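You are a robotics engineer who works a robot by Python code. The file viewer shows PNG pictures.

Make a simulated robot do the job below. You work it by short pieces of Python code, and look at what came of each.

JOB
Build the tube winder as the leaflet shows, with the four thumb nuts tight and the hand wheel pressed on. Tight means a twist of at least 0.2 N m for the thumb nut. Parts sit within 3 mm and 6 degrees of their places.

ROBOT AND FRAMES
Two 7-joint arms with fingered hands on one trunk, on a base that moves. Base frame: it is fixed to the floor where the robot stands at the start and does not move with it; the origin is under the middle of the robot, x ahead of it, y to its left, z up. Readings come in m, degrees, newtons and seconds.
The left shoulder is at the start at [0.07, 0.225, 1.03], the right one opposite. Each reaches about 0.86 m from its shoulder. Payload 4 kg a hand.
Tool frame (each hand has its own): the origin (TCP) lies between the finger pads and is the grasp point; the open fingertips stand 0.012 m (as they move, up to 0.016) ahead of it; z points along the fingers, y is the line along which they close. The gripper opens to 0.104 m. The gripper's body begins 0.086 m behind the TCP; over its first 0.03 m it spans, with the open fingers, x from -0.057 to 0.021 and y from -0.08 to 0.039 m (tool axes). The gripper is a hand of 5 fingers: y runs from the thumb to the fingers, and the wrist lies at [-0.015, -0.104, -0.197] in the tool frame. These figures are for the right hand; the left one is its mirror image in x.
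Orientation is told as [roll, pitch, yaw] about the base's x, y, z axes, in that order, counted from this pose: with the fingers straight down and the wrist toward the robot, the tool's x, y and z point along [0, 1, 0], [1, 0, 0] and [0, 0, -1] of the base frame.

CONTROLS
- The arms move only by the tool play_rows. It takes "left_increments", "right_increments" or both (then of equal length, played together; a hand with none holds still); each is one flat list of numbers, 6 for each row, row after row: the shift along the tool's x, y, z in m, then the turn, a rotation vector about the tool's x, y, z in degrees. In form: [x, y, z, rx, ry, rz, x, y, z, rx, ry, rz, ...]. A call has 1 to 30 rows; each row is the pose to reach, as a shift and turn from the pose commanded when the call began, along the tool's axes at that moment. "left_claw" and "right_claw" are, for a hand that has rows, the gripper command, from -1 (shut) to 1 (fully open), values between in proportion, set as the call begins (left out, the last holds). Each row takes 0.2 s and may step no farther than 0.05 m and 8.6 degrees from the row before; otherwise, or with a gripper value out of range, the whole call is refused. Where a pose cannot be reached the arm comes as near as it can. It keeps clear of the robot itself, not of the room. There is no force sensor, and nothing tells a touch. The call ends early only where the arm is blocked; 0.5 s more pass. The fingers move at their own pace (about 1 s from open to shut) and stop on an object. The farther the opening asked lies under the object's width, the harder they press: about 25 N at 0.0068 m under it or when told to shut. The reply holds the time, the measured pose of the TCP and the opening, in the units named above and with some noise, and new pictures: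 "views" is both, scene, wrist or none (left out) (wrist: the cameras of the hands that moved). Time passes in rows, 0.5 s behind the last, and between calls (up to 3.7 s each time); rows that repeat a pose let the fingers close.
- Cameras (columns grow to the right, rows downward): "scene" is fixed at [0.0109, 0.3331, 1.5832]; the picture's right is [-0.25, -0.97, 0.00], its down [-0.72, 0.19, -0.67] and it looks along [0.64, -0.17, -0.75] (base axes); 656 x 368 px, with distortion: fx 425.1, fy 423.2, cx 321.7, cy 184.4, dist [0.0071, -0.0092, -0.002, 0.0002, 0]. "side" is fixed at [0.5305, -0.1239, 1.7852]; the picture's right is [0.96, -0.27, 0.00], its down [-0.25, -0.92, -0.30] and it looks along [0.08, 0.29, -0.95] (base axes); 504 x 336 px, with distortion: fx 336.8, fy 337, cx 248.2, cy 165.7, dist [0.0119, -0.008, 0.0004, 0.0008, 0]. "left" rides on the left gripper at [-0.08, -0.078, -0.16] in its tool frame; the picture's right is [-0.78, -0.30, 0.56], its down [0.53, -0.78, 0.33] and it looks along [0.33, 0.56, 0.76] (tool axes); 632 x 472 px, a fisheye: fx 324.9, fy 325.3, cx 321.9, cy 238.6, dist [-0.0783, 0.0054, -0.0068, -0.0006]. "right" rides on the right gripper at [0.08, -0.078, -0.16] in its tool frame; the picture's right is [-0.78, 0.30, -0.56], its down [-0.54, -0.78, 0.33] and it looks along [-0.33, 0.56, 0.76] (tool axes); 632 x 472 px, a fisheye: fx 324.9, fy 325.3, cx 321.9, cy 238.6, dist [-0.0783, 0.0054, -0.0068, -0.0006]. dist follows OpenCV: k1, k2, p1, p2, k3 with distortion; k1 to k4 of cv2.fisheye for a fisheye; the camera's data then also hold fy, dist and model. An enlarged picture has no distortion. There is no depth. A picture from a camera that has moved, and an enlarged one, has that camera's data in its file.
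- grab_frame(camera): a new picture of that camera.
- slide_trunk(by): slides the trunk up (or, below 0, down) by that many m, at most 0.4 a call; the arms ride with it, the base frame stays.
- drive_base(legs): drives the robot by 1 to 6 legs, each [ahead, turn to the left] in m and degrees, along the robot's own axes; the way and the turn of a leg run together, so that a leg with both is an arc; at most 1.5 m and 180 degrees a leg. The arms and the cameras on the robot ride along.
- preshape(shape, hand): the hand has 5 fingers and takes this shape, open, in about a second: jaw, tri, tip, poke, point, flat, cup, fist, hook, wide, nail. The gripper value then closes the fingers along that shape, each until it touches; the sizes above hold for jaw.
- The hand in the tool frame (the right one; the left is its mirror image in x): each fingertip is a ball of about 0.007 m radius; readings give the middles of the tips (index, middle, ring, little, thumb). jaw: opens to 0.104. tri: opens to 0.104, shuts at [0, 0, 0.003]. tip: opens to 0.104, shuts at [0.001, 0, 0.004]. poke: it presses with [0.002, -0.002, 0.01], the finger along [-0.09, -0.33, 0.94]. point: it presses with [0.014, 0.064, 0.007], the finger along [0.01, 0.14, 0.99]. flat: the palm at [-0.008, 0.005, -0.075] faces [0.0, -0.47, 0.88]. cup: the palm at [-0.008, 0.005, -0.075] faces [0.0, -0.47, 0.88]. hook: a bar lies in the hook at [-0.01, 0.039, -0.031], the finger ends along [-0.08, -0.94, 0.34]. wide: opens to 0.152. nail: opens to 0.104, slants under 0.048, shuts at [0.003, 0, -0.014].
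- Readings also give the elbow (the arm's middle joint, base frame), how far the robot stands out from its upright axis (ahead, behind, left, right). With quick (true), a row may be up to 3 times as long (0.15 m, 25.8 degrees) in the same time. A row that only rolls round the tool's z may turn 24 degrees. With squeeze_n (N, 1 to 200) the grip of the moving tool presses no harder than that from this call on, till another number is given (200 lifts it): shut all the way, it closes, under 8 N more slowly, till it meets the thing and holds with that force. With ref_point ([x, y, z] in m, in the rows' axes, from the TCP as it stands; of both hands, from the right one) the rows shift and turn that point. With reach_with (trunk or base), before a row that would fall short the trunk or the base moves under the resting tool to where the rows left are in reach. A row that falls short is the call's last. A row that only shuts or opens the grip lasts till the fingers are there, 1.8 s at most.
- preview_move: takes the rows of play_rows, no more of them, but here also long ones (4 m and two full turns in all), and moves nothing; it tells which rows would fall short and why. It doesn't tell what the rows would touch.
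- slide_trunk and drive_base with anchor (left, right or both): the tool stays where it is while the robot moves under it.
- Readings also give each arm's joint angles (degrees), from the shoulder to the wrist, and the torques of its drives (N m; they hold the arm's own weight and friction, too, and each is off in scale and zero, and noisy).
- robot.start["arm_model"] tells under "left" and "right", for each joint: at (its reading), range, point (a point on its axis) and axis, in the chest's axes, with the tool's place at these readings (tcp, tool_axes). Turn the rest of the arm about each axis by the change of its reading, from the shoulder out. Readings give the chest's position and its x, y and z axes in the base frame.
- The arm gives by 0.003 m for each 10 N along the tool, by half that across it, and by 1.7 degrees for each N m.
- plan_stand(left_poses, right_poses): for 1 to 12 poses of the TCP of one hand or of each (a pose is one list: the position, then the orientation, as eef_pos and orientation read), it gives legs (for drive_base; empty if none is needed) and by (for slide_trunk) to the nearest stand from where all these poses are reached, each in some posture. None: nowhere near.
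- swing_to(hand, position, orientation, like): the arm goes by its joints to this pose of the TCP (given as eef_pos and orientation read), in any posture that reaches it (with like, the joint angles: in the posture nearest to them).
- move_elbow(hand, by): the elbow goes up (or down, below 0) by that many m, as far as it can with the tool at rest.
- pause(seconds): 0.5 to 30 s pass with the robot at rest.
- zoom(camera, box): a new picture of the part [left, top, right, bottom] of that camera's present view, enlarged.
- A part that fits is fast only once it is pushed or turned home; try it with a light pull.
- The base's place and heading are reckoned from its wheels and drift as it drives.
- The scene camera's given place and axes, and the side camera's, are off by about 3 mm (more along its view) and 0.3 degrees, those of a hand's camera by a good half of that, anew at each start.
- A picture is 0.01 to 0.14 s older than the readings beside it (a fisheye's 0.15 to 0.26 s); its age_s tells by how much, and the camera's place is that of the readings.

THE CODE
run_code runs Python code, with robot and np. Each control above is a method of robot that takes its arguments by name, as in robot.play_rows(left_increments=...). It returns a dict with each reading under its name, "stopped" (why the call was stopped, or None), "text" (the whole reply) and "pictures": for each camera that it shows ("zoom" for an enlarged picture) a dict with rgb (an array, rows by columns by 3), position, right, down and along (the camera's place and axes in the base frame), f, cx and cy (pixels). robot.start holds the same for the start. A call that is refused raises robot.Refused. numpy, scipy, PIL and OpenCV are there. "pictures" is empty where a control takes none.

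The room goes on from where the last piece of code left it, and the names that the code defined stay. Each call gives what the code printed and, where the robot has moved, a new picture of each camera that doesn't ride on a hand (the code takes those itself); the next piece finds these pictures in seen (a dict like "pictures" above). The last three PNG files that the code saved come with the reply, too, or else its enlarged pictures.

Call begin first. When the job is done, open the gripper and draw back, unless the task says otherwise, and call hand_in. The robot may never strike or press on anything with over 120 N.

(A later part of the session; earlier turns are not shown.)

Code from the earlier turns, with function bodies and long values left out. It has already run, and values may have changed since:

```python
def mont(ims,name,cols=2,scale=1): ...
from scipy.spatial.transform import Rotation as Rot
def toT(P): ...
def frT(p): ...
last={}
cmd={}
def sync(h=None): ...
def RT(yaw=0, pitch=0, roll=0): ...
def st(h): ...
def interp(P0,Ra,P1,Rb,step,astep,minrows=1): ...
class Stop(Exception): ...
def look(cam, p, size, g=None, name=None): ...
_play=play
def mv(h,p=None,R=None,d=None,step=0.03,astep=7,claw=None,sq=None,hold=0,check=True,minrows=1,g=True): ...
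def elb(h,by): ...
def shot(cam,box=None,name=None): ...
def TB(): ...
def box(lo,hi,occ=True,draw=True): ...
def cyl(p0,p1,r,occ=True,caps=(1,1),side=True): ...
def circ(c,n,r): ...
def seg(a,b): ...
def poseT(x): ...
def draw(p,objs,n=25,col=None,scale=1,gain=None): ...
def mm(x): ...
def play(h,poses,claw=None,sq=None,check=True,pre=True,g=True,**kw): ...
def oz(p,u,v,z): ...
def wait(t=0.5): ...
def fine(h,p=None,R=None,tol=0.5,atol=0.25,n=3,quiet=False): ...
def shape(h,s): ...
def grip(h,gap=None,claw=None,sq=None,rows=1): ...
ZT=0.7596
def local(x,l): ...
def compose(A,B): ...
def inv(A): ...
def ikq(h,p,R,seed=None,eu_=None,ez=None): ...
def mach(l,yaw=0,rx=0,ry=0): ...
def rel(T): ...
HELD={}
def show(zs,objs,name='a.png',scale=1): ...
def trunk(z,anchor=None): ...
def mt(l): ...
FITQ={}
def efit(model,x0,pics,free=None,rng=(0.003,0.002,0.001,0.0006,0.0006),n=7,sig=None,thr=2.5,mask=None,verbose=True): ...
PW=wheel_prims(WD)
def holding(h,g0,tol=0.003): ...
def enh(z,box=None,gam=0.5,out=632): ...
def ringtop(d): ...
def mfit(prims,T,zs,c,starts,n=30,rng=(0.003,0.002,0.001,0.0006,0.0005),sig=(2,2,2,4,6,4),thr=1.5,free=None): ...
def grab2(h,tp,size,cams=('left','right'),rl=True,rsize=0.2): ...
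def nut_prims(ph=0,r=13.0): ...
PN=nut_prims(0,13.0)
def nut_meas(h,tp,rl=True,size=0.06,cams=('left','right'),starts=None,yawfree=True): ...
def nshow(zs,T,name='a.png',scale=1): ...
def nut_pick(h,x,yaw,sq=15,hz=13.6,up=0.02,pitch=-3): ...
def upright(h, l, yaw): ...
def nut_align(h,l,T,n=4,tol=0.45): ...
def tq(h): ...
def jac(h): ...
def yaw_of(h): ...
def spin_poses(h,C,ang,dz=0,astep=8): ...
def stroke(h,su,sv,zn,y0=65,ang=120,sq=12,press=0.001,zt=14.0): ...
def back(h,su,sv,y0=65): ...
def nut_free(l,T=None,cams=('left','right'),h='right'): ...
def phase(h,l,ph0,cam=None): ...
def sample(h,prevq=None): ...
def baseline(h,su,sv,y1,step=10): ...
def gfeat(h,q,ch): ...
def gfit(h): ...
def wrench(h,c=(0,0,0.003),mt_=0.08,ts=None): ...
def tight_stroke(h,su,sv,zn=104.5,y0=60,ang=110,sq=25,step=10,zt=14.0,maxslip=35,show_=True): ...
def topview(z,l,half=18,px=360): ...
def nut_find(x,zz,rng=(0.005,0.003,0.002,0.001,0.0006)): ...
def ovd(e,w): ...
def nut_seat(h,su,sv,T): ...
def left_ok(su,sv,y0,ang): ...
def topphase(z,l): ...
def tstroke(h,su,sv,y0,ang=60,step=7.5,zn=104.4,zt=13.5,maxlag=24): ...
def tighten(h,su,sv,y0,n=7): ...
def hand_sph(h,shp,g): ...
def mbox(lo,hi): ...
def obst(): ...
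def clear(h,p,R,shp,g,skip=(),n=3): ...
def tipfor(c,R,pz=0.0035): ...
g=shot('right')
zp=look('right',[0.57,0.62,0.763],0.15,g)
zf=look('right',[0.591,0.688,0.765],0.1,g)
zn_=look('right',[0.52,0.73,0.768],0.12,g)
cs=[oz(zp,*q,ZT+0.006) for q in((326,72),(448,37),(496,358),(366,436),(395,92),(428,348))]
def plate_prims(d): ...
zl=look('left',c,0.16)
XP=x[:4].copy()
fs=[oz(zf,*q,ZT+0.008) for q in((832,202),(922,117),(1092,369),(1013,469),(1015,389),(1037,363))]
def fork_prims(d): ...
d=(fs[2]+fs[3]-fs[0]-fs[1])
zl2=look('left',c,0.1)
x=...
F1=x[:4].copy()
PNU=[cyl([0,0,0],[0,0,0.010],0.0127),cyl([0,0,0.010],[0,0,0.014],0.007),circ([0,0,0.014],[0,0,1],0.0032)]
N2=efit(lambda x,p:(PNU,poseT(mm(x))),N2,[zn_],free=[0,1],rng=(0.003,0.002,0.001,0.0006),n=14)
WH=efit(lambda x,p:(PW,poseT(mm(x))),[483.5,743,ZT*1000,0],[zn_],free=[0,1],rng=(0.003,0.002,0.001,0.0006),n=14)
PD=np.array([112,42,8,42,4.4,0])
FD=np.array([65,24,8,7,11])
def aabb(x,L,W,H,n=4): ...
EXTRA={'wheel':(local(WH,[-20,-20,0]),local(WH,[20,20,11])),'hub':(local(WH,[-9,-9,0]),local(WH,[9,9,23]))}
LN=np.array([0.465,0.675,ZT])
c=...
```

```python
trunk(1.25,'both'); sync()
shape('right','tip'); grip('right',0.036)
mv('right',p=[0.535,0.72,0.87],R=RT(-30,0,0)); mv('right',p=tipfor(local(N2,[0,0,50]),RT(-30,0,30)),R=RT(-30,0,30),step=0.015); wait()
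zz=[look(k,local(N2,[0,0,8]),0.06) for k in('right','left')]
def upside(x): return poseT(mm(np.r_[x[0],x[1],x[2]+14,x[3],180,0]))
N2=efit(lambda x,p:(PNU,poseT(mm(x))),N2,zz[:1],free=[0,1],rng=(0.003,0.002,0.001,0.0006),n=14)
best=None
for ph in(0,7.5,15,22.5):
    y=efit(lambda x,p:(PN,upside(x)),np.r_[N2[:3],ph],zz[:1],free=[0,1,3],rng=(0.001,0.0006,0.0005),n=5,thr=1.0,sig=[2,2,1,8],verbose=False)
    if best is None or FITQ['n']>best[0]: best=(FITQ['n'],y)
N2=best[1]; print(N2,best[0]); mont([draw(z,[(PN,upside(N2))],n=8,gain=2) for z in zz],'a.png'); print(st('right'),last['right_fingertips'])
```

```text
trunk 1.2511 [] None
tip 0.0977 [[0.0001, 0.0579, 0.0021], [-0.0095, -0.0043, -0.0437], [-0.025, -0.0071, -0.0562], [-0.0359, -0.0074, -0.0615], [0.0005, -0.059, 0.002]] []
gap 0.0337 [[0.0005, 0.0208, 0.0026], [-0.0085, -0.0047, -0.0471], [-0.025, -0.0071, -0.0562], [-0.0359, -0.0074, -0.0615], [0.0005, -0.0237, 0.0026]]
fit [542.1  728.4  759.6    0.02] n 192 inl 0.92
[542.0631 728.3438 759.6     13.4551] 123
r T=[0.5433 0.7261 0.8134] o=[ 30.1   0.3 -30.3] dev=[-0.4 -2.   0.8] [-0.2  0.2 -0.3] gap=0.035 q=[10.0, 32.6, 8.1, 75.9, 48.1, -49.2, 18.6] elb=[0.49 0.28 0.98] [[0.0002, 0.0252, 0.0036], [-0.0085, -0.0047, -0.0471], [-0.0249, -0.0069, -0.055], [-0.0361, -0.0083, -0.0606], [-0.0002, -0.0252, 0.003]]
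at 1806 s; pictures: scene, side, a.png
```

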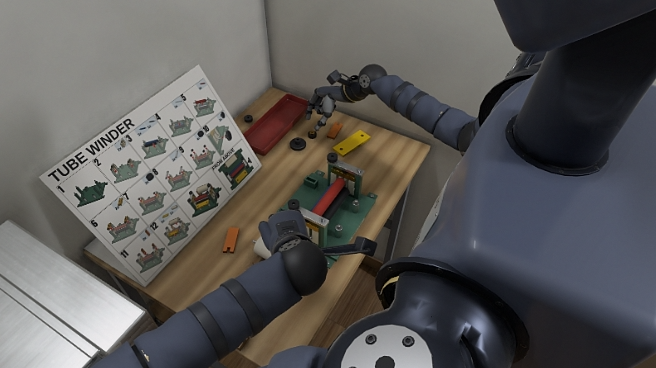

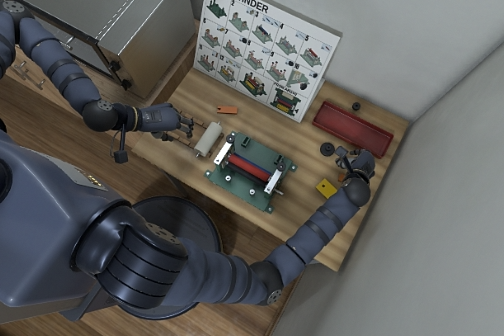

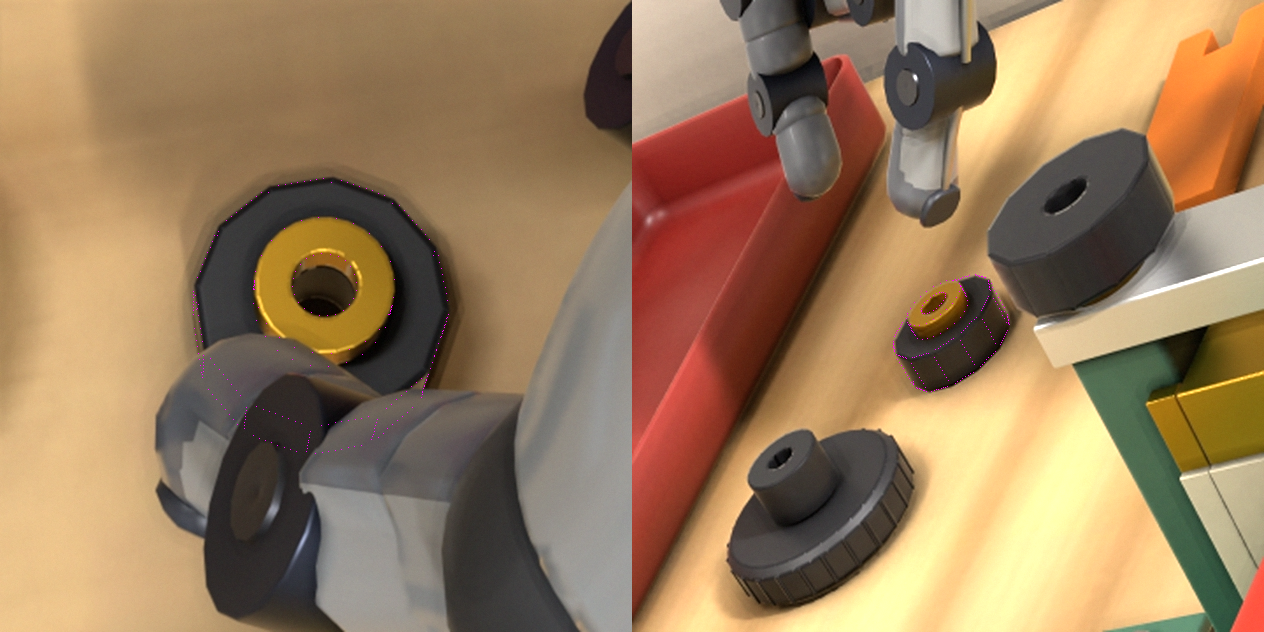

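```python
R=RT(-31.5,0,30); p=tipfor(local(N2,[0,0,7.8]),R,0.0033)
mv('right',p=p+[0,0,0.014],R=R,step=0.012); fine('right',p+[0,0,0.014],R,n=3,tol=0.6,atol=0.5)
mv('right',p=p,step=0.003); wait(); a=shot('right'); print('down',np.round((toT(a['tool'][0])-p)*1000,1),np.round(wrench('right')[0],1))
grip('right',claw=-1,sq=10,rows=3); mv('right',d=[0,0,0.012],step=0.003); wait()
HELD['right']=compose(inv(a['tool']),upside(N2))
def nut_track(h,size=0.06):
    P,Rr=compose(cmd[h],HELD[h]); zs,tool=grab2(h,toT(P+Rr@[0,0,0.009]),size,rl=False)
    res=mfit(PN,compose(tool,HELD[h]),zs,(0,0,9),[[0]*6,[0,0,0,6,0,0],[0,0,0,-6,0,0],[0,0,0,0,6,0],[0,0,0,0,-6,0]],n=4,rng=(0.002,0.001,0.0006,0.0005),sig=(1.5,1.5,1.5,6,6,6),thr=1.2)
    T=res[0][2]; HELD[h]=compose(inv(tool),T); print('centre',np.round(toT(T[0]+T[1]@[0,0,0.009])*1000,1),'axis',np.round(toT(T[1][:,2]),2),'in tool',np.round((HELD[h][0]+HELD[h][1]@[0,0,0.009])*1000,1),np.round(HELD[h][1][:,2],2),FITQ,last[h+'_finger_gap']); return T,zs
T,zs=nut_track('right'); wait(3); T,zs=nut_track('right'); nshow(zs,T); print(last['right_fingertips'])
```

```text
fine r [0.5435 0.7275 0.7843] [-0.4  0.3  0.2] [-0.1  -0.15  0.12]
down [-0.6 -0.6  1.7] [-0.9 -0.6 -1.9  0.   0.  -0.3]
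gap 0.0219 [[-0.0003, 0.0148, 0.0046], [-0.0092, -0.0017, -0.0481], [-0.0258, -0.0067, -0.0568], [-0.0363, -0.0086, -0.0631], [0.001, -0.021, 0.003]]
centre [542.3 727.6 774.1] axis [ 0.01 -0.02 -1.  ] in tool [-3.3  0.8  7.4] [-0.51 -0.01  0.86] {'n': 109, 'f': 0.77} 0.02
centre [541.9 725.9 774.6] axis [-0.01 -0.01 -1.  ] in tool [-3.6 -0.9  6.8] [-0.49 -0.01  0.87] {'n': 163, 'f': 0.84} 0.0214
[[-0.0005, 0.017, 0.0042], [-0.0092, -0.0015, -0.0552], [-0.0257, -0.0064, -0.0637], [-0.0357, -0.0073, -0.0691], [0.0014, -0.0209, 0.0029]]
at 1818 s; pictures: scene, side, a.png
```

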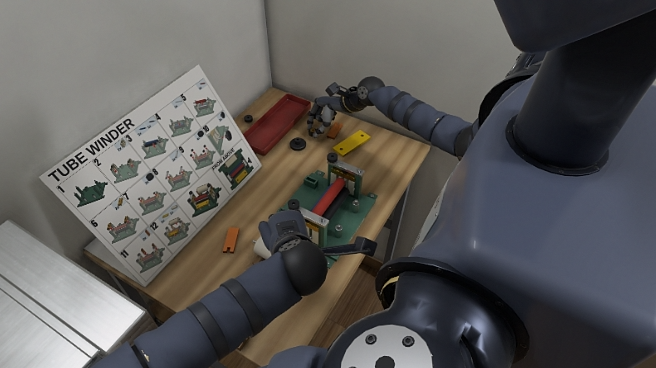

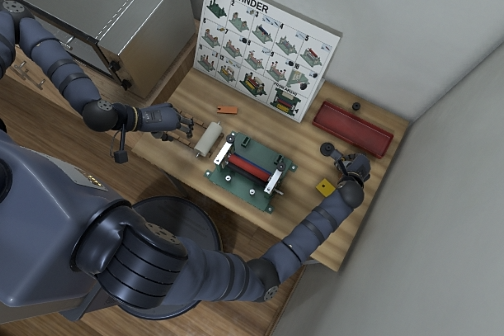

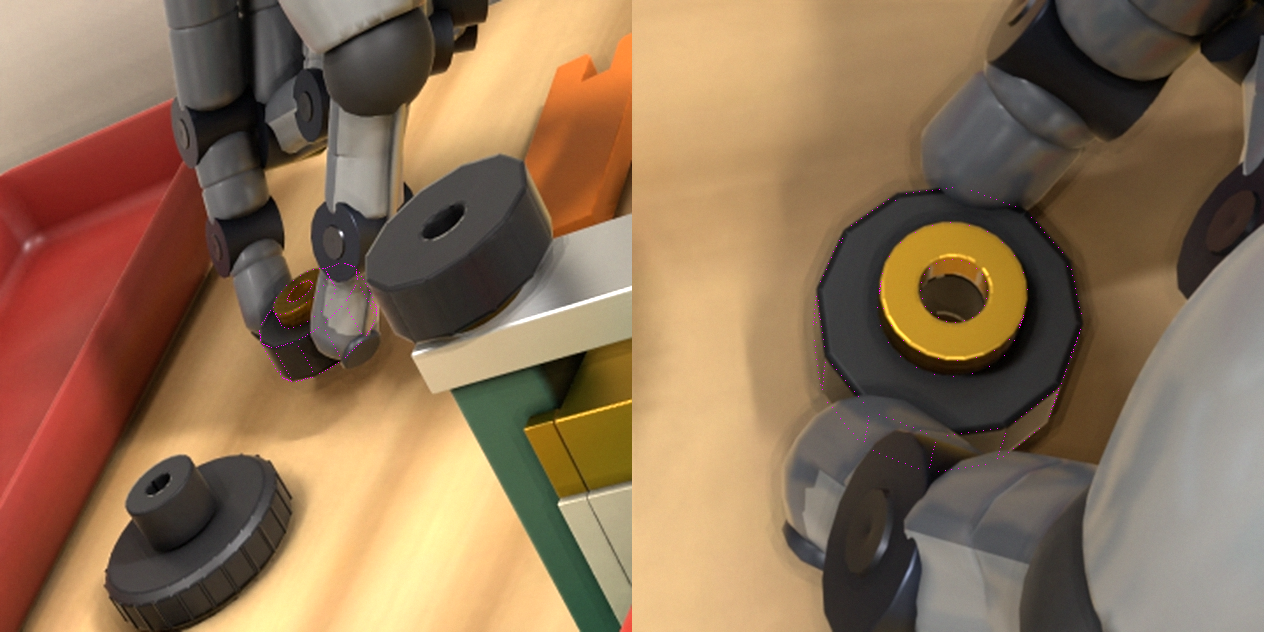

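```python
def mvc(h,c,R,l,shp,g,step=0.012,astep=4,minc=3,skip=(),gd=True,dry=False):
    # move tool-frame point l (m) to table point c with orientation R, checking clearance
    l=np.array(l,float); P0,R0=cmd[h]; ps=[(P-Rr@l,Rr) for P,Rr in interp(P0+R0@l,R0,frT(c),R,step,astep,1)]
    w=min((clear(h,toT(P),Rr,shp,g,skip,1)[0] for P,Rr in ps[1::2]+[ps[-1]]))
    if w[0]<minc or dry: print('clear',w)
    if dry: return
    if w[0]<minc: raise Stop('clearance')
    return play(h,ps,g=gd)
g0=last['right_finger_gap']; lc=HELD['right'][0]+HELD['right'][1]@[0,0,0.009]; LN=np.array([0.478,0.672,ZT])
mvc('right',[0.535,0.715,ZT+0.04],RT(-31,0,20),lc,'tip',22,step=0.008); holding('right',g0,0.004)
mvc('right',LN+[0.005,0.005,0.04],RT(10,0,0),lc,'tip',22); holding('right',g0,0.004)
mvc('right',LN+[0,0,0.03],RT(75,0,-10),lc,'tip',22); holding('right',g0,0.004)
mvc('right',LN+[0,0,0.022],RT(75,0,-50),lc,'tip',22); holding('right',g0,0.004)
T,zs=nut_track('right'); nshow(zs,T); print(st('right'))
```

```text
centre [478.5 673.1 782.1] axis [ 0.24  0.95 -0.18] in tool [-4.4 -1.4  7.8] [-0.5   0.01  0.86] {'n': 159, 'f': 0.83} 0.0177
r T=[0.4757 0.665  0.7845] o=[-49.7   0.   75.1] dev=[0.5 0.  1.3] [-0.3  0.1  0.1] gap=0.0177 q=[-7.8, 40.2, -3.1, 87.9, 90.1, -34.1, -124.2] elb=[0.53 0.2  1.  ]
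at 1832 s; pictures: scene, side, a.png
```

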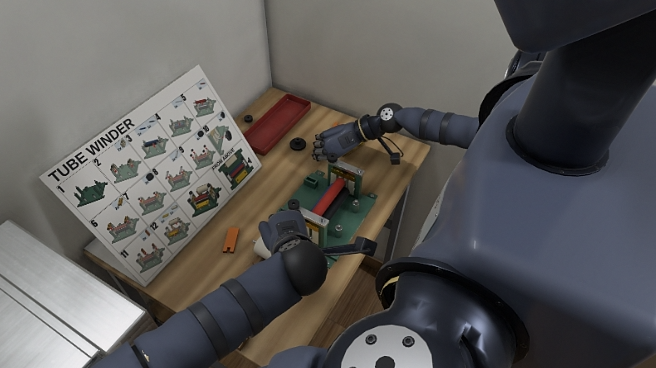

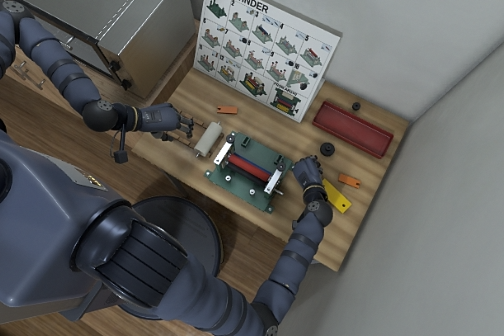

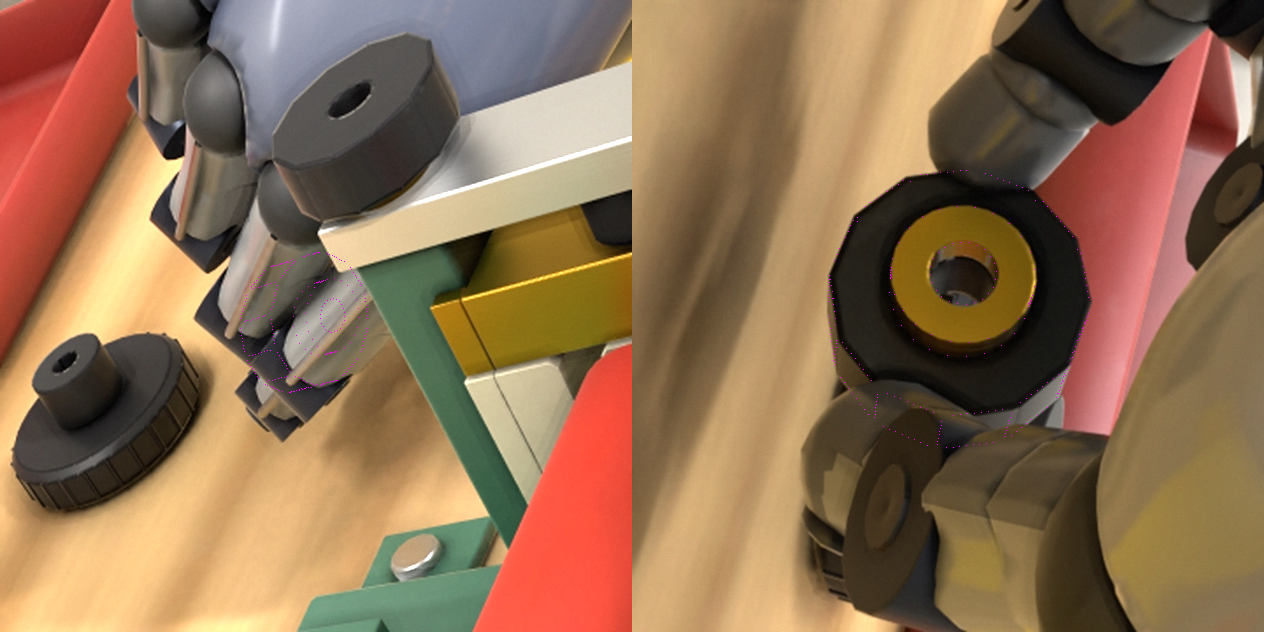

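```python
mv('right',d=[0,0,-0.0100],step=0.003); wait(); print(last['right_finger_gap']); z0=look('right',LN+[0,0,0.012],0.06)
grip('right',0.038,rows=3); wait(); z1=look('right',LN+[0,0,0.012],0.06)
mv('right',d=[0.002,-0.008,0.03],step=0.006); wait(); z2=look('right',LN+[0,0,0.012],0.07); z3=look('left',LN+[0,0,0.012],0.07)
mont([enh(z,gam=0.7) for z in(z0,z1,z2,z3)],'a.png',scale=0.8)
```

```text
0.02
gap 0.037 [[-0.0005, 0.0258, 0.0033], [-0.0081, -0.0038, -0.0475], [-0.0243, -0.0078, -0.0566], [-0.0356, -0.0083, -0.0623], [0.0008, -0.0261, 0.0029]]
at 1838 s; pictures: scene, side, a.png
```

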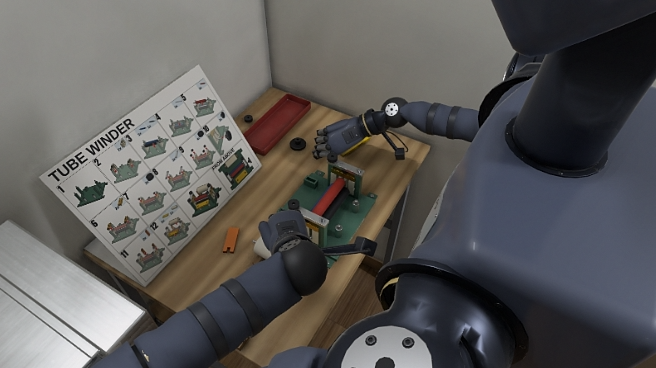

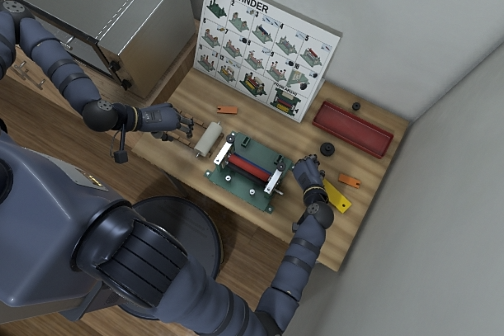

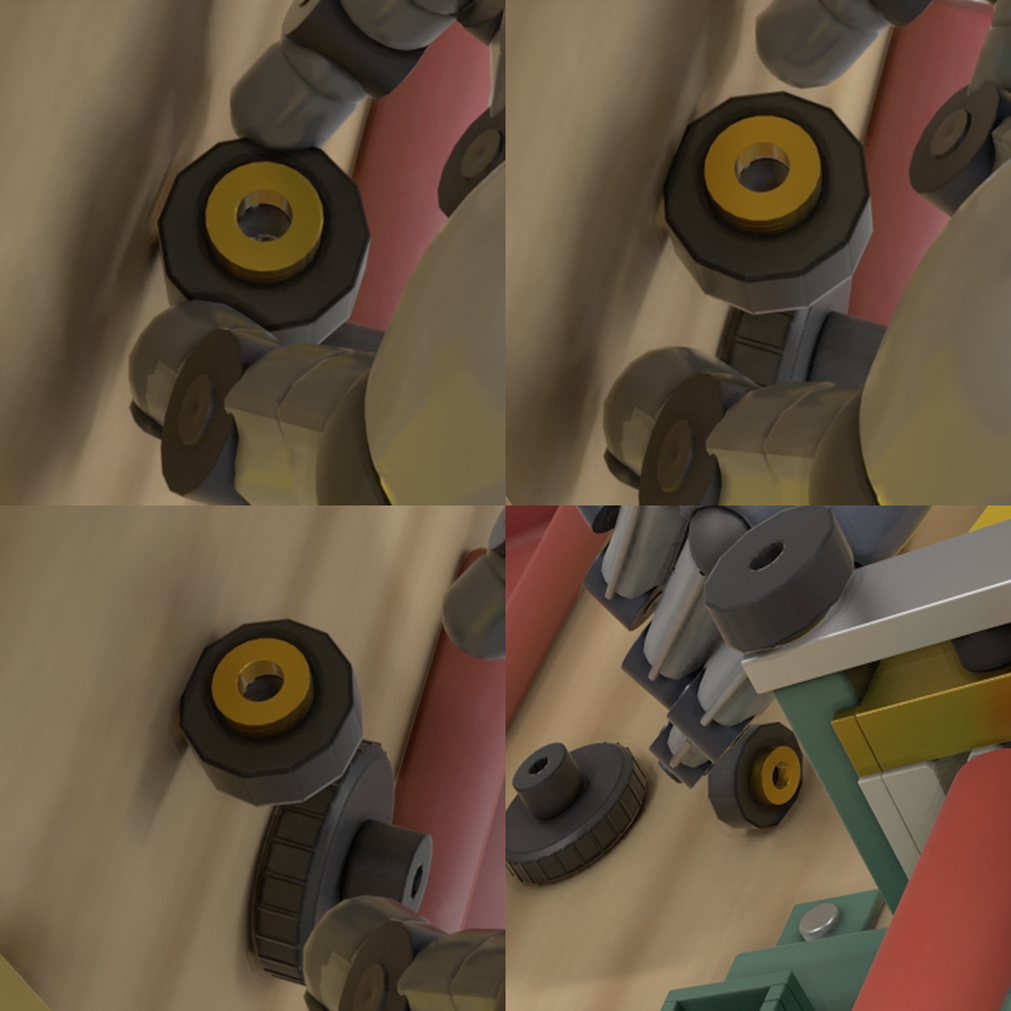

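```python
def onrim(x,rad=12.56,cz=9):
    # x: u,v,psi (heading of the part's +z axis), spin
    a=np.radians(x[2]); ez=np.array([np.cos(a),np.sin(a),0]); ex=np.array([0,0,1.]); ey=np.cross(ez,ex)
    Rr=TB()@np.c_[ex,ey,ez]@Rot.from_euler('z',x[3],degrees=True).as_matrix(); return frT([x[0]/1000,x[1]/1000,ZT+rad/1000])-Rr@[0,0,cz/1000],Rr
best=None
for du,dv in((0,0),(-3,0),(-3,-2),(0,-2),(-5,0)):
    y=efit(lambda x,p:(PN,onrim(x)),[478+du,672+dv,76,15],[z2,z3],free=[0,1,2],rng=(0.003,0.002,0.001,0.0006),n=5,thr=1.0,sig=[3,3,8,8],verbose=False)
    if best is None or FITQ['n']>best[0]: best=(FITQ['n'],y)
y=best[1]; print(best); mont([draw(z,[(PN,onrim(y))],n=8,gain=2) for z in(z2,z3)],'b.png',scale=0.7)
c=np.array([y[0]/1000,y[1]/1000,ZT+0.0126]); Y=y[2]; lp=[0,-0.001,0.0035]
mvc('right',c+[0,0,0.04],RT(Y,0,8),lp,'tip',37); R=RT(Y,0,8); p=c-toT(R@lp)
fine('right',p+[0,0,0.025],R,n=3,tol=0.6,atol=0.5); wait(); zz=[look(k,c,0.07) for k in('right','left')]
y=efit(lambda x,p:(PN,onrim(x)),y,zz,free=[0,1,2],rng=(0.002,0.001,0.0006),n=5,thr=1.0,sig=[3,3,8,8])
mont([draw(z,[(PN,onrim(y))],n=8,gain=2) for z in zz],'a.png',scale=0.7); print(st('right'))
```

```text
(229, array([474.0053, 668.6634,  75.1142,  15.    ]))
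fine r [0.4732 0.6694 0.8007] [-0.7 -0.6  0.2] [0.33 0.25 0.01]
fit [474.55 669.6   74.31  15.  ] n 253 inl 0.72
r T=[0.4729 0.669  0.801 ] o=[ 7.8 -0.4 75. ] dev=[-0.3 -0.4  0.3] [ 0.3  0.3 -0.1] gap=0.037 q=[36.3, 40.3, -26.9, 52.0, 85.8, -85.7, -85.7] elb=[0.53 0.39 1.05]
at 1847 s; pictures: scene, side, b.png, a.png
```

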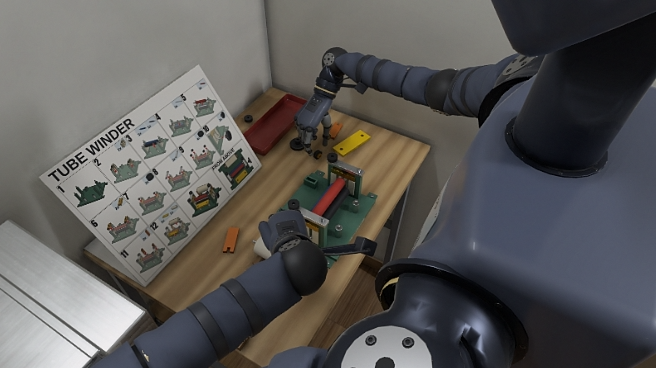

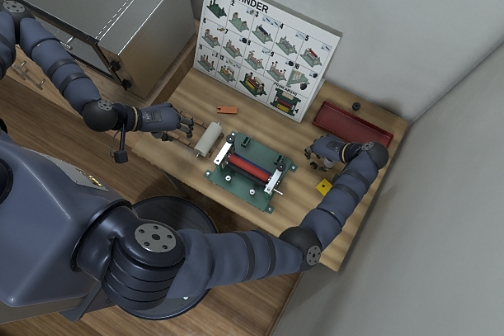

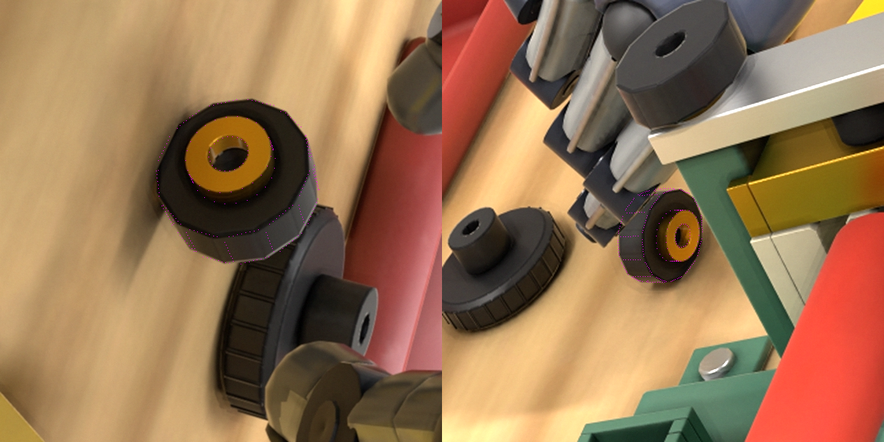

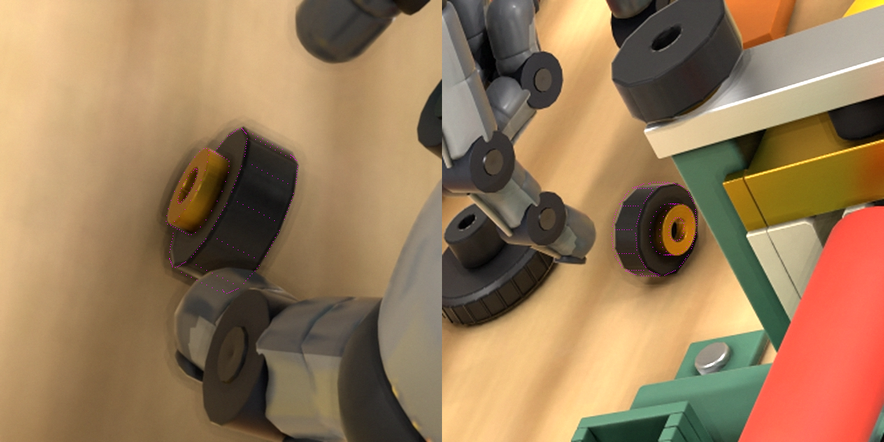

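```python
c=np.array([y[0]/1000,y[1]/1000,ZT+0.0126]); Y=y[2]; R=RT(Y,0,8); p=c-toT(R@lp)
mv('right',p=p+[0,0,0.02],R=R); mv('right',p=p,step=0.004); wait(); a=shot('right'); print('down',np.round((toT(a['tool'][0])-p)*1000,1))
grip('right',claw=-1,sq=10,rows=3); mv('right',d=[0,0,0.008],step=0.003); HELD['right']=compose(inv(a['tool']),onrim(y)); g0=last['right_finger_gap']
T,zs=nut_track('right'); lc=HELD['right'][0]+HELD['right'][1]@[0,0,0.009]
mvc('right',LN+[0,0,0.019],RT(75,0,-52),lc,'tip',22); holding('right',g0,0.004)
T,zs=nut_track('right'); hc=toT(T[0]+T[1]@[0,0,0.009])[2]-ZT; print(hc)
mv('right',d=[0,0,0.0105-hc],step=0.002); wait(); z0=look('right',LN+[0,0,0.01],0.06)
grip('right',0.038,rows=3); wait(); mv('right',d=[0.002,-0.008,0.03],step=0.006); wait(); z2=look('right',LN+[0,0,0.01],0.07); z3=look('left',LN+[0,0,0.01],0.07)
mont([draw(zs[1],[(PN,T)],n=8,gain=2)]+[enh(z,gam=0.7) for z in(z0,z2,z3)],'a.png',scale=0.8)
```

```text
down [-0.9 -2.  -0.9]
gap 0.0186 [[-0.0002, 0.017, 0.0039], [-0.0075, -0.0044, -0.0555], [-0.0249, -0.0072, -0.0629], [-0.0361, -0.0072, -0.0677], [-0.0006, -0.0173, 0.0032]]
centre [473.8 669.2 780.1] axis [ 0.26  0.97 -0.  ] in tool [-1.8 -0.1  2.3] [-0.99  0.01 -0.13] {'n': 173, 'f': 0.79} 0.0186
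centre [477.9 671.5 778. ] axis [0.13 0.48 0.87] in tool [-1.5 -0.1  1.8] [-0.99 -0.   -0.14] {'n': 133, 'f': 0.86} 0.0183
0.01837825864200915
gap 0.0359 [[0.0001, 0.026, 0.0032], [-0.0087, -0.0045, -0.0482], [-0.0244, -0.0071, -0.0556], [-0.037, -0.0079, -0.062], [-0.0002, -0.0272, 0.0037]]
at 1865 s; pictures: scene, side, a.png
```

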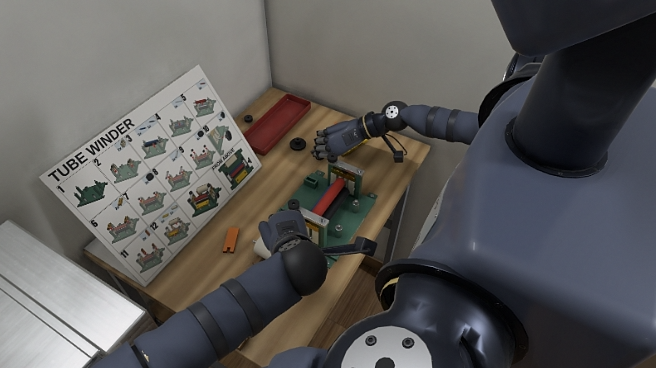

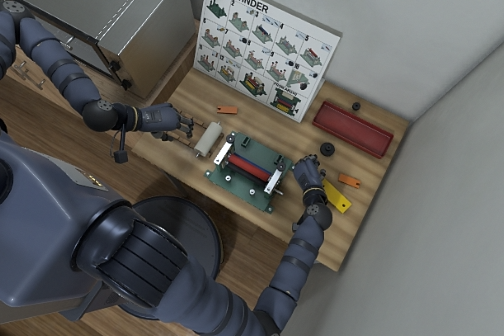

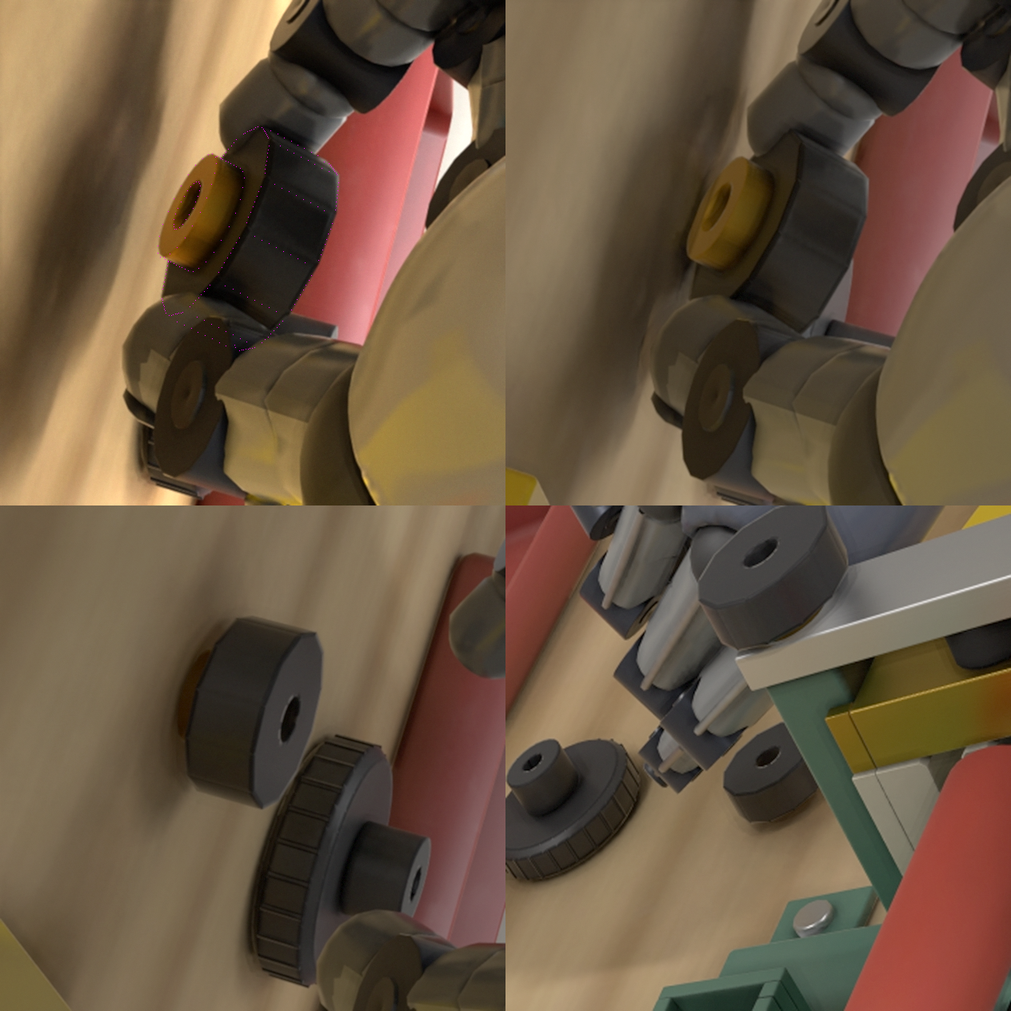

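```python
mvc('right',LN+[0,0,0.06],RT(65,-3,0),lp,'tip',37); shape('right','tri'); grip('right',0.038); wait()
N2=nut_find(np.r_[LN[:2]*1000,ZT*1000,0],[look(k,LN+[0,0,0.008],0.07) for k in('right',)])
yaw=(N2[3]+15-90)%30+45; print('yaw',yaw,clear('right',local(N2,[0,0,13.2]),RT(yaw,-3),'tri',38))
T,zs=nut_pick('right',N2,yaw,hz=13.2); g0=last['right_finger_gap']
mv('right',d=[0,0,0.07],step=0.012); holding('right',g0)
p1,R1=upright('right',[84,-36,135],60); mv('right',p=[0.46,0.60,p1[2]],step=0.015); mv('right',p=p1,R=R1,step=0.015); holding('right',g0)
mv('left',p=[0.16,0.47,0.92],R=RT(-50,-12))
T,zs=nut_meas('right',mt([84,-36,138]),size=0.07)
T,zs=nut_align('right',np.array([84,-36,115.5]),T); nshow(zs,T); print(st('right'))
```

```text
tri 0.0974 [[0.0073, 0.059, 0.0025], [-0.0091, 0.0543, 0.0033], [-0.0244, -0.0071, -0.0556], [-0.037, -0.0079, -0.062], [0.0005, -0.0591, 0.0019]] []
gap 0.0356 [[0.0097, 0.0235, 0.0039], [-0.0086, 0.0249, 0.0036], [-0.0244, -0.0071, -0.0556], [-0.0358, -0.0079, -0.0631], [0.0001, -0.0235, 0.0029]]
nut [473.5 668.9 759.6   3.9] 53
yaw 63.85563726481254 [(4, 'plate0', (0, -32, -6)), (16, 'table', (0, -38, -15)), (23, 'hub', (-42, 22, -37))]
fine r [0.4735 0.6689 0.7888] [-0.1 -0.6  0.2] [-0.11 -0.04  0.17]
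down [-1.5  0.   0.5]
gap 0.0131 [[0.0095, 0.0151, 0.0035], [-0.009, 0.0096, 0.004], [-0.0253, -0.0071, -0.0601], [-0.0359, -0.0081, -0.0656], [0.0007, -0.0169, 0.0034]]
[162.5 124.   17.3] tilt [1.1 0.8] ph -6.6 {'n': 74, 'f': 0.84} [-0.1 -1.2 14.9] 0.0127
elbow [0.568 0.289 1.05 ] [] None
elbow [0.556 0.259 1.031] [] None
GUARD ('elbow', 'oven', array([-0.264,  0.504,  1.117])) ('elbow', 'oven', array([-0.245,  0.509,  1.112]))
Traceback (most recent call last):
  File "code210", line 8, in <module>
    mv('left',p=[0.16,0.47,0.92],R=RT(-50,-12))
    ~~^^^^^^^^^^^^^^^^^^^^^^^^^^^^^^^^^^^^^^^^^
  File "code17", line 32, in mv
    return play(h,ps,claw,sq,check,g=g)
  File "code24", line 8, in play
    if m: print('GUARD',m[0],m[-1]); raise Stop('guard')
                                     ^^^^^^^^^^^^^^^^^^^
Stop: guard
at 1891 s; pictures: scene, side, 4792_zoom.png, 4810_zoom.png, 4812_zoom.png
```

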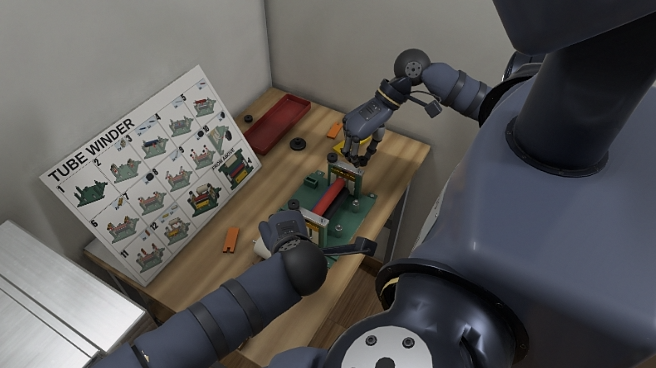

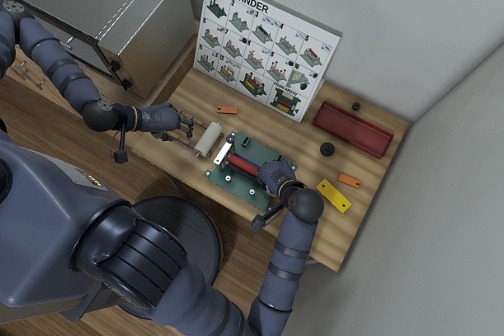

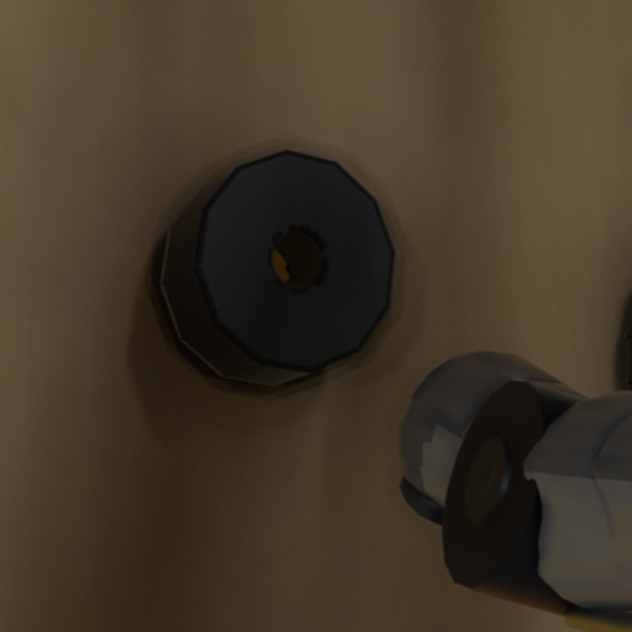

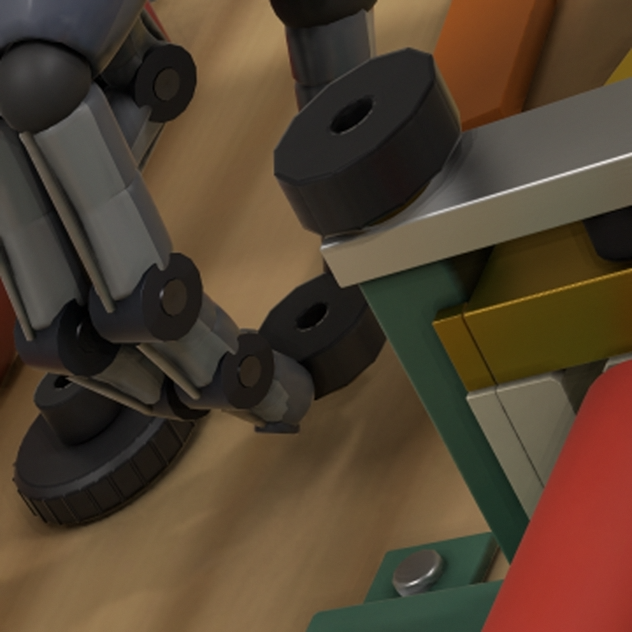

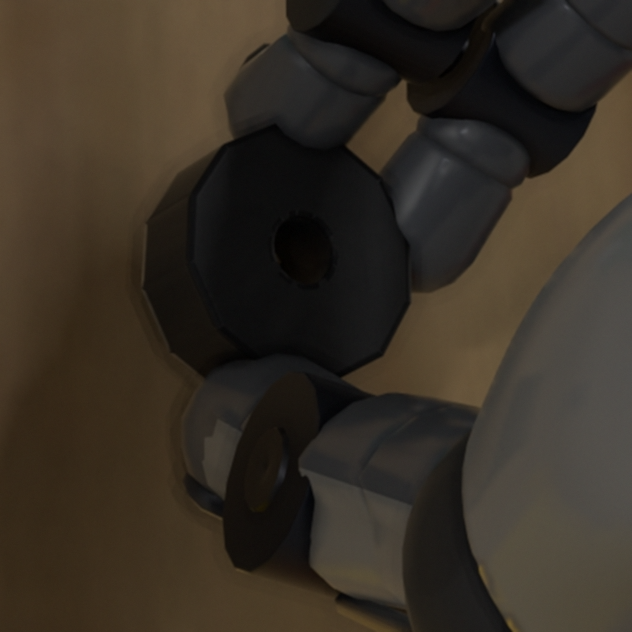

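```python
elb('left',0.07); mv('left',p=[0.16,0.47,0.92],R=RT(-50,-12))
ST=[[0]*6]+[[a,b,c,0,0,d] for a,b,c in((0,0,0),(2,0,1),(-2,0,1),(0,2,1),(0,-2,1)) for d in(8,-8)]
T,zs=nut_meas('right',mt([84,-36,140]),size=0.07,starts=ST)
T,zs=nut_align('right',np.array([84,-36,115.5]),T); nshow(zs,T); print(st('right'))
```

```text
elbow [-0.266  0.533  1.198] [] None
[ 79.1 -41.5 136.3] tilt [-1.1 -0.2] ph 1.3 {'n': 136, 'f': 0.94} [ 3.9 -1.5 14.1] 0.0112
[ 85.1 -34.8 116.4] tilt [ 1.  -2.1] ph 5.2 {'n': 147, 'f': 0.95} [ 4.3 -1.5 13.4] 0.0112
[ 85.  -36.4 114.7] tilt [ 0.4 -0.7] ph 3.8 {'n': 149, 'f': 0.94} [ 3.7 -0.8 14.9] 0.0112
[ 82.5 -36.1 115.3] tilt [0.5 0.1] ph 4.1 {'n': 158, 'f': 0.98} [ 3.7 -0.8 14.7] 0.0112
[ 84.1 -36.1 115.2] tilt [ 0. -0.] ph 5.7 {'n': 160, 'f': 0.98} [ 4.  -1.  14.2] 0.0112
r T=[0.3958 0.5134 0.8876] o=[ 1.  -0.4 60. ] dev=[-1.8 -0.2 -1.4] [-0.   0.2  0.1] gap=0.0112 q=[-14.0, 42.8, 12.1, 119.9, 74.4, -80.9, -47.0] elb=[0.54 0.18 1.01]
at 1899 s; pictures: scene, side, a.png
```

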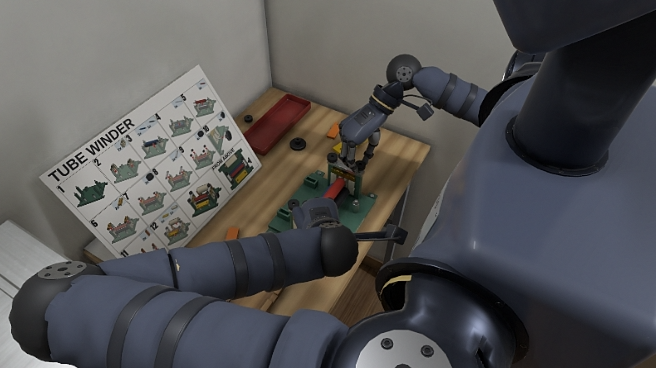

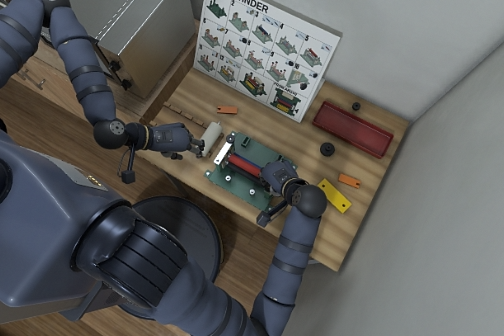

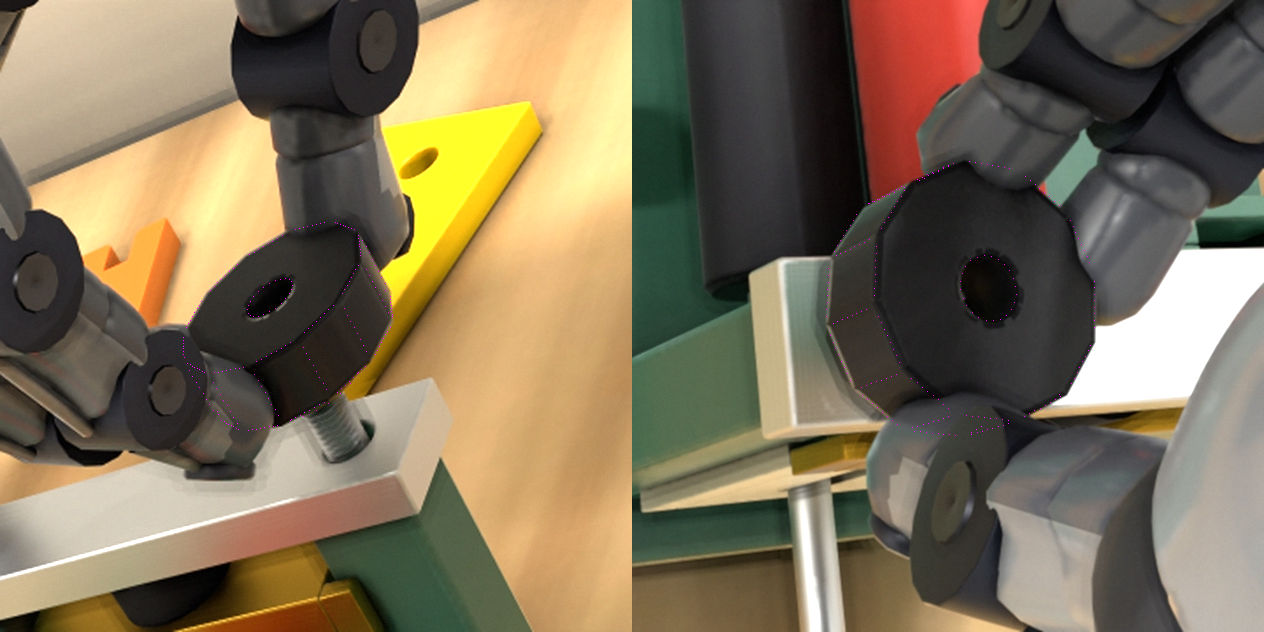

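```python
T,zs=nut_seat('right',84,-36,T)
if rel(T)[2]>109.3: nshow(zs,T); raise Stop('not down')
mv('left',p=[0.13,0.47,0.92],R=RT(-50,-12))
mv('right',d=[0,0,0.0007]); C=compose(cmd['right'],HELD['right'])[0]
_play('right',spin_poses('right',C,-115,-0.0003)); print(st('right'))
grip('right',0.040,rows=2)
C=mach([84,-36,0])[0]; mv('right',p=[*toT(C)[:2],mt([0,0,122])[2]],R=RT(yaw_of('right'),-3)); grip('right',0.037)
zn=107.8
for i in range(4): stroke('right',84,-36,zn,y0=50,ang=115); zn-=0.32
back('right',84,-36,50); zn,zs=nut_free([84,-36,zn]); print(st('right'))
```

```text
[ 82.6 -36.6 115.1] tilt [-2.2  4.2] ph 11.8 {'n': 136, 'f': 0.93} [ 5.3  0.3 13.9] 0.0107
   cmd nut z 113.2 dev [-2.2  0.2  0.7]
[ 82.8 -36.1 112.9] tilt [-2.2  1. ] ph 10.4 {'n': 163, 'f': 0.95} [ 5.3  0.3 14.1] 0.0106
   cmd nut z 111.7 dev [-2.6 -0.8  0. ]
[ 83.5 -35.5 111.6] tilt [-1.5  1.5] ph 10.3 {'n': 157, 'f': 0.94} [ 5.2  0.4 14. ] 0.0106
   cmd nut z 110.2 dev [-0.8 -0.8  0.1]
[ 84.  -35.8 109.6] tilt [-1.3  2.5] ph 9.6 {'n': 153, 'f': 0.94} [ 5.3  0.5 14.1] 0.0105
   cmd nut z 108.7 dev [-0.4 -0.5 -1.6]
[ 83.9 -35.2 107.9] tilt [ 1.5 -0.5] ph 10.3 {'n': 149, 'f': 0.94} [ 5.   1.  14.7] 0.0104
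   cmd nut z 107.2 dev [-1.4  1.3  0.1]
[ 83.9 -35.2 107.8] tilt [ 1.4 -0.4] ph 9.8 {'n': 152, 'f': 0.95} [ 5.4  0.9 14.2] 0.0105
   cmd nut z 105.7 dev [-1.4  1.6  1.1]
r T=[0.397  0.5053 0.8815] o=[  0.9  -0.6 -55.4] dev=[-0.8  1.   1.1] [ 0.2 -0.3 -0.3] gap=0.0109 q=[-14.1, 11.2, -5.1, 137.2, -23.7, -102.1, 54.7] elb=[0.38 0.16 0.93]
gap 0.0403 [[0.0095, 0.0283, 0.0038], [-0.0089, 0.0282, 0.0043], [-0.0258, -0.006, -0.0563], [-0.0367, -0.0084, -0.0637], [0.0002, -0.0281, 0.003]]
gap 0.0369 [[0.0094, 0.0238, 0.0043], [-0.0083, 0.0249, 0.0046], [-0.0248, -0.0069, -0.056], [-0.0359, -0.0092, -0.0628], [0.0001, -0.0238, 0.002]]
elbow [0.582 0.126 1.079] [] None
Traceback (most recent call last):
  File "code212", line 10, in <module>
    for i in range(4): stroke('right',84,-36,zn,y0=50,ang=115); zn-=0.32
                       ~~~~~~^^^^^^^^^^^^^^^^^^^^^^^^^^^^^^^^^
  File "code179", line 7, in stroke
    play(h,ps,g=False,pre=False) if (h=='right' and d>0) else _play(h,ps,pre=False)
    ~~~~^^^^^^^^^^^^^^^^^^^^^^^^
  File "code24", line 14, in play
    if eu()>0.58: raise Stop('elbow near wall')
                  ^^^^^^^^^^^^^^^^^^^^^^^^^^^^^
Stop: elbow near wall
at 1917 s; pictures: scene, side, 4933_zoom.png, 4935_zoom.png, 4936_zoom.png
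```

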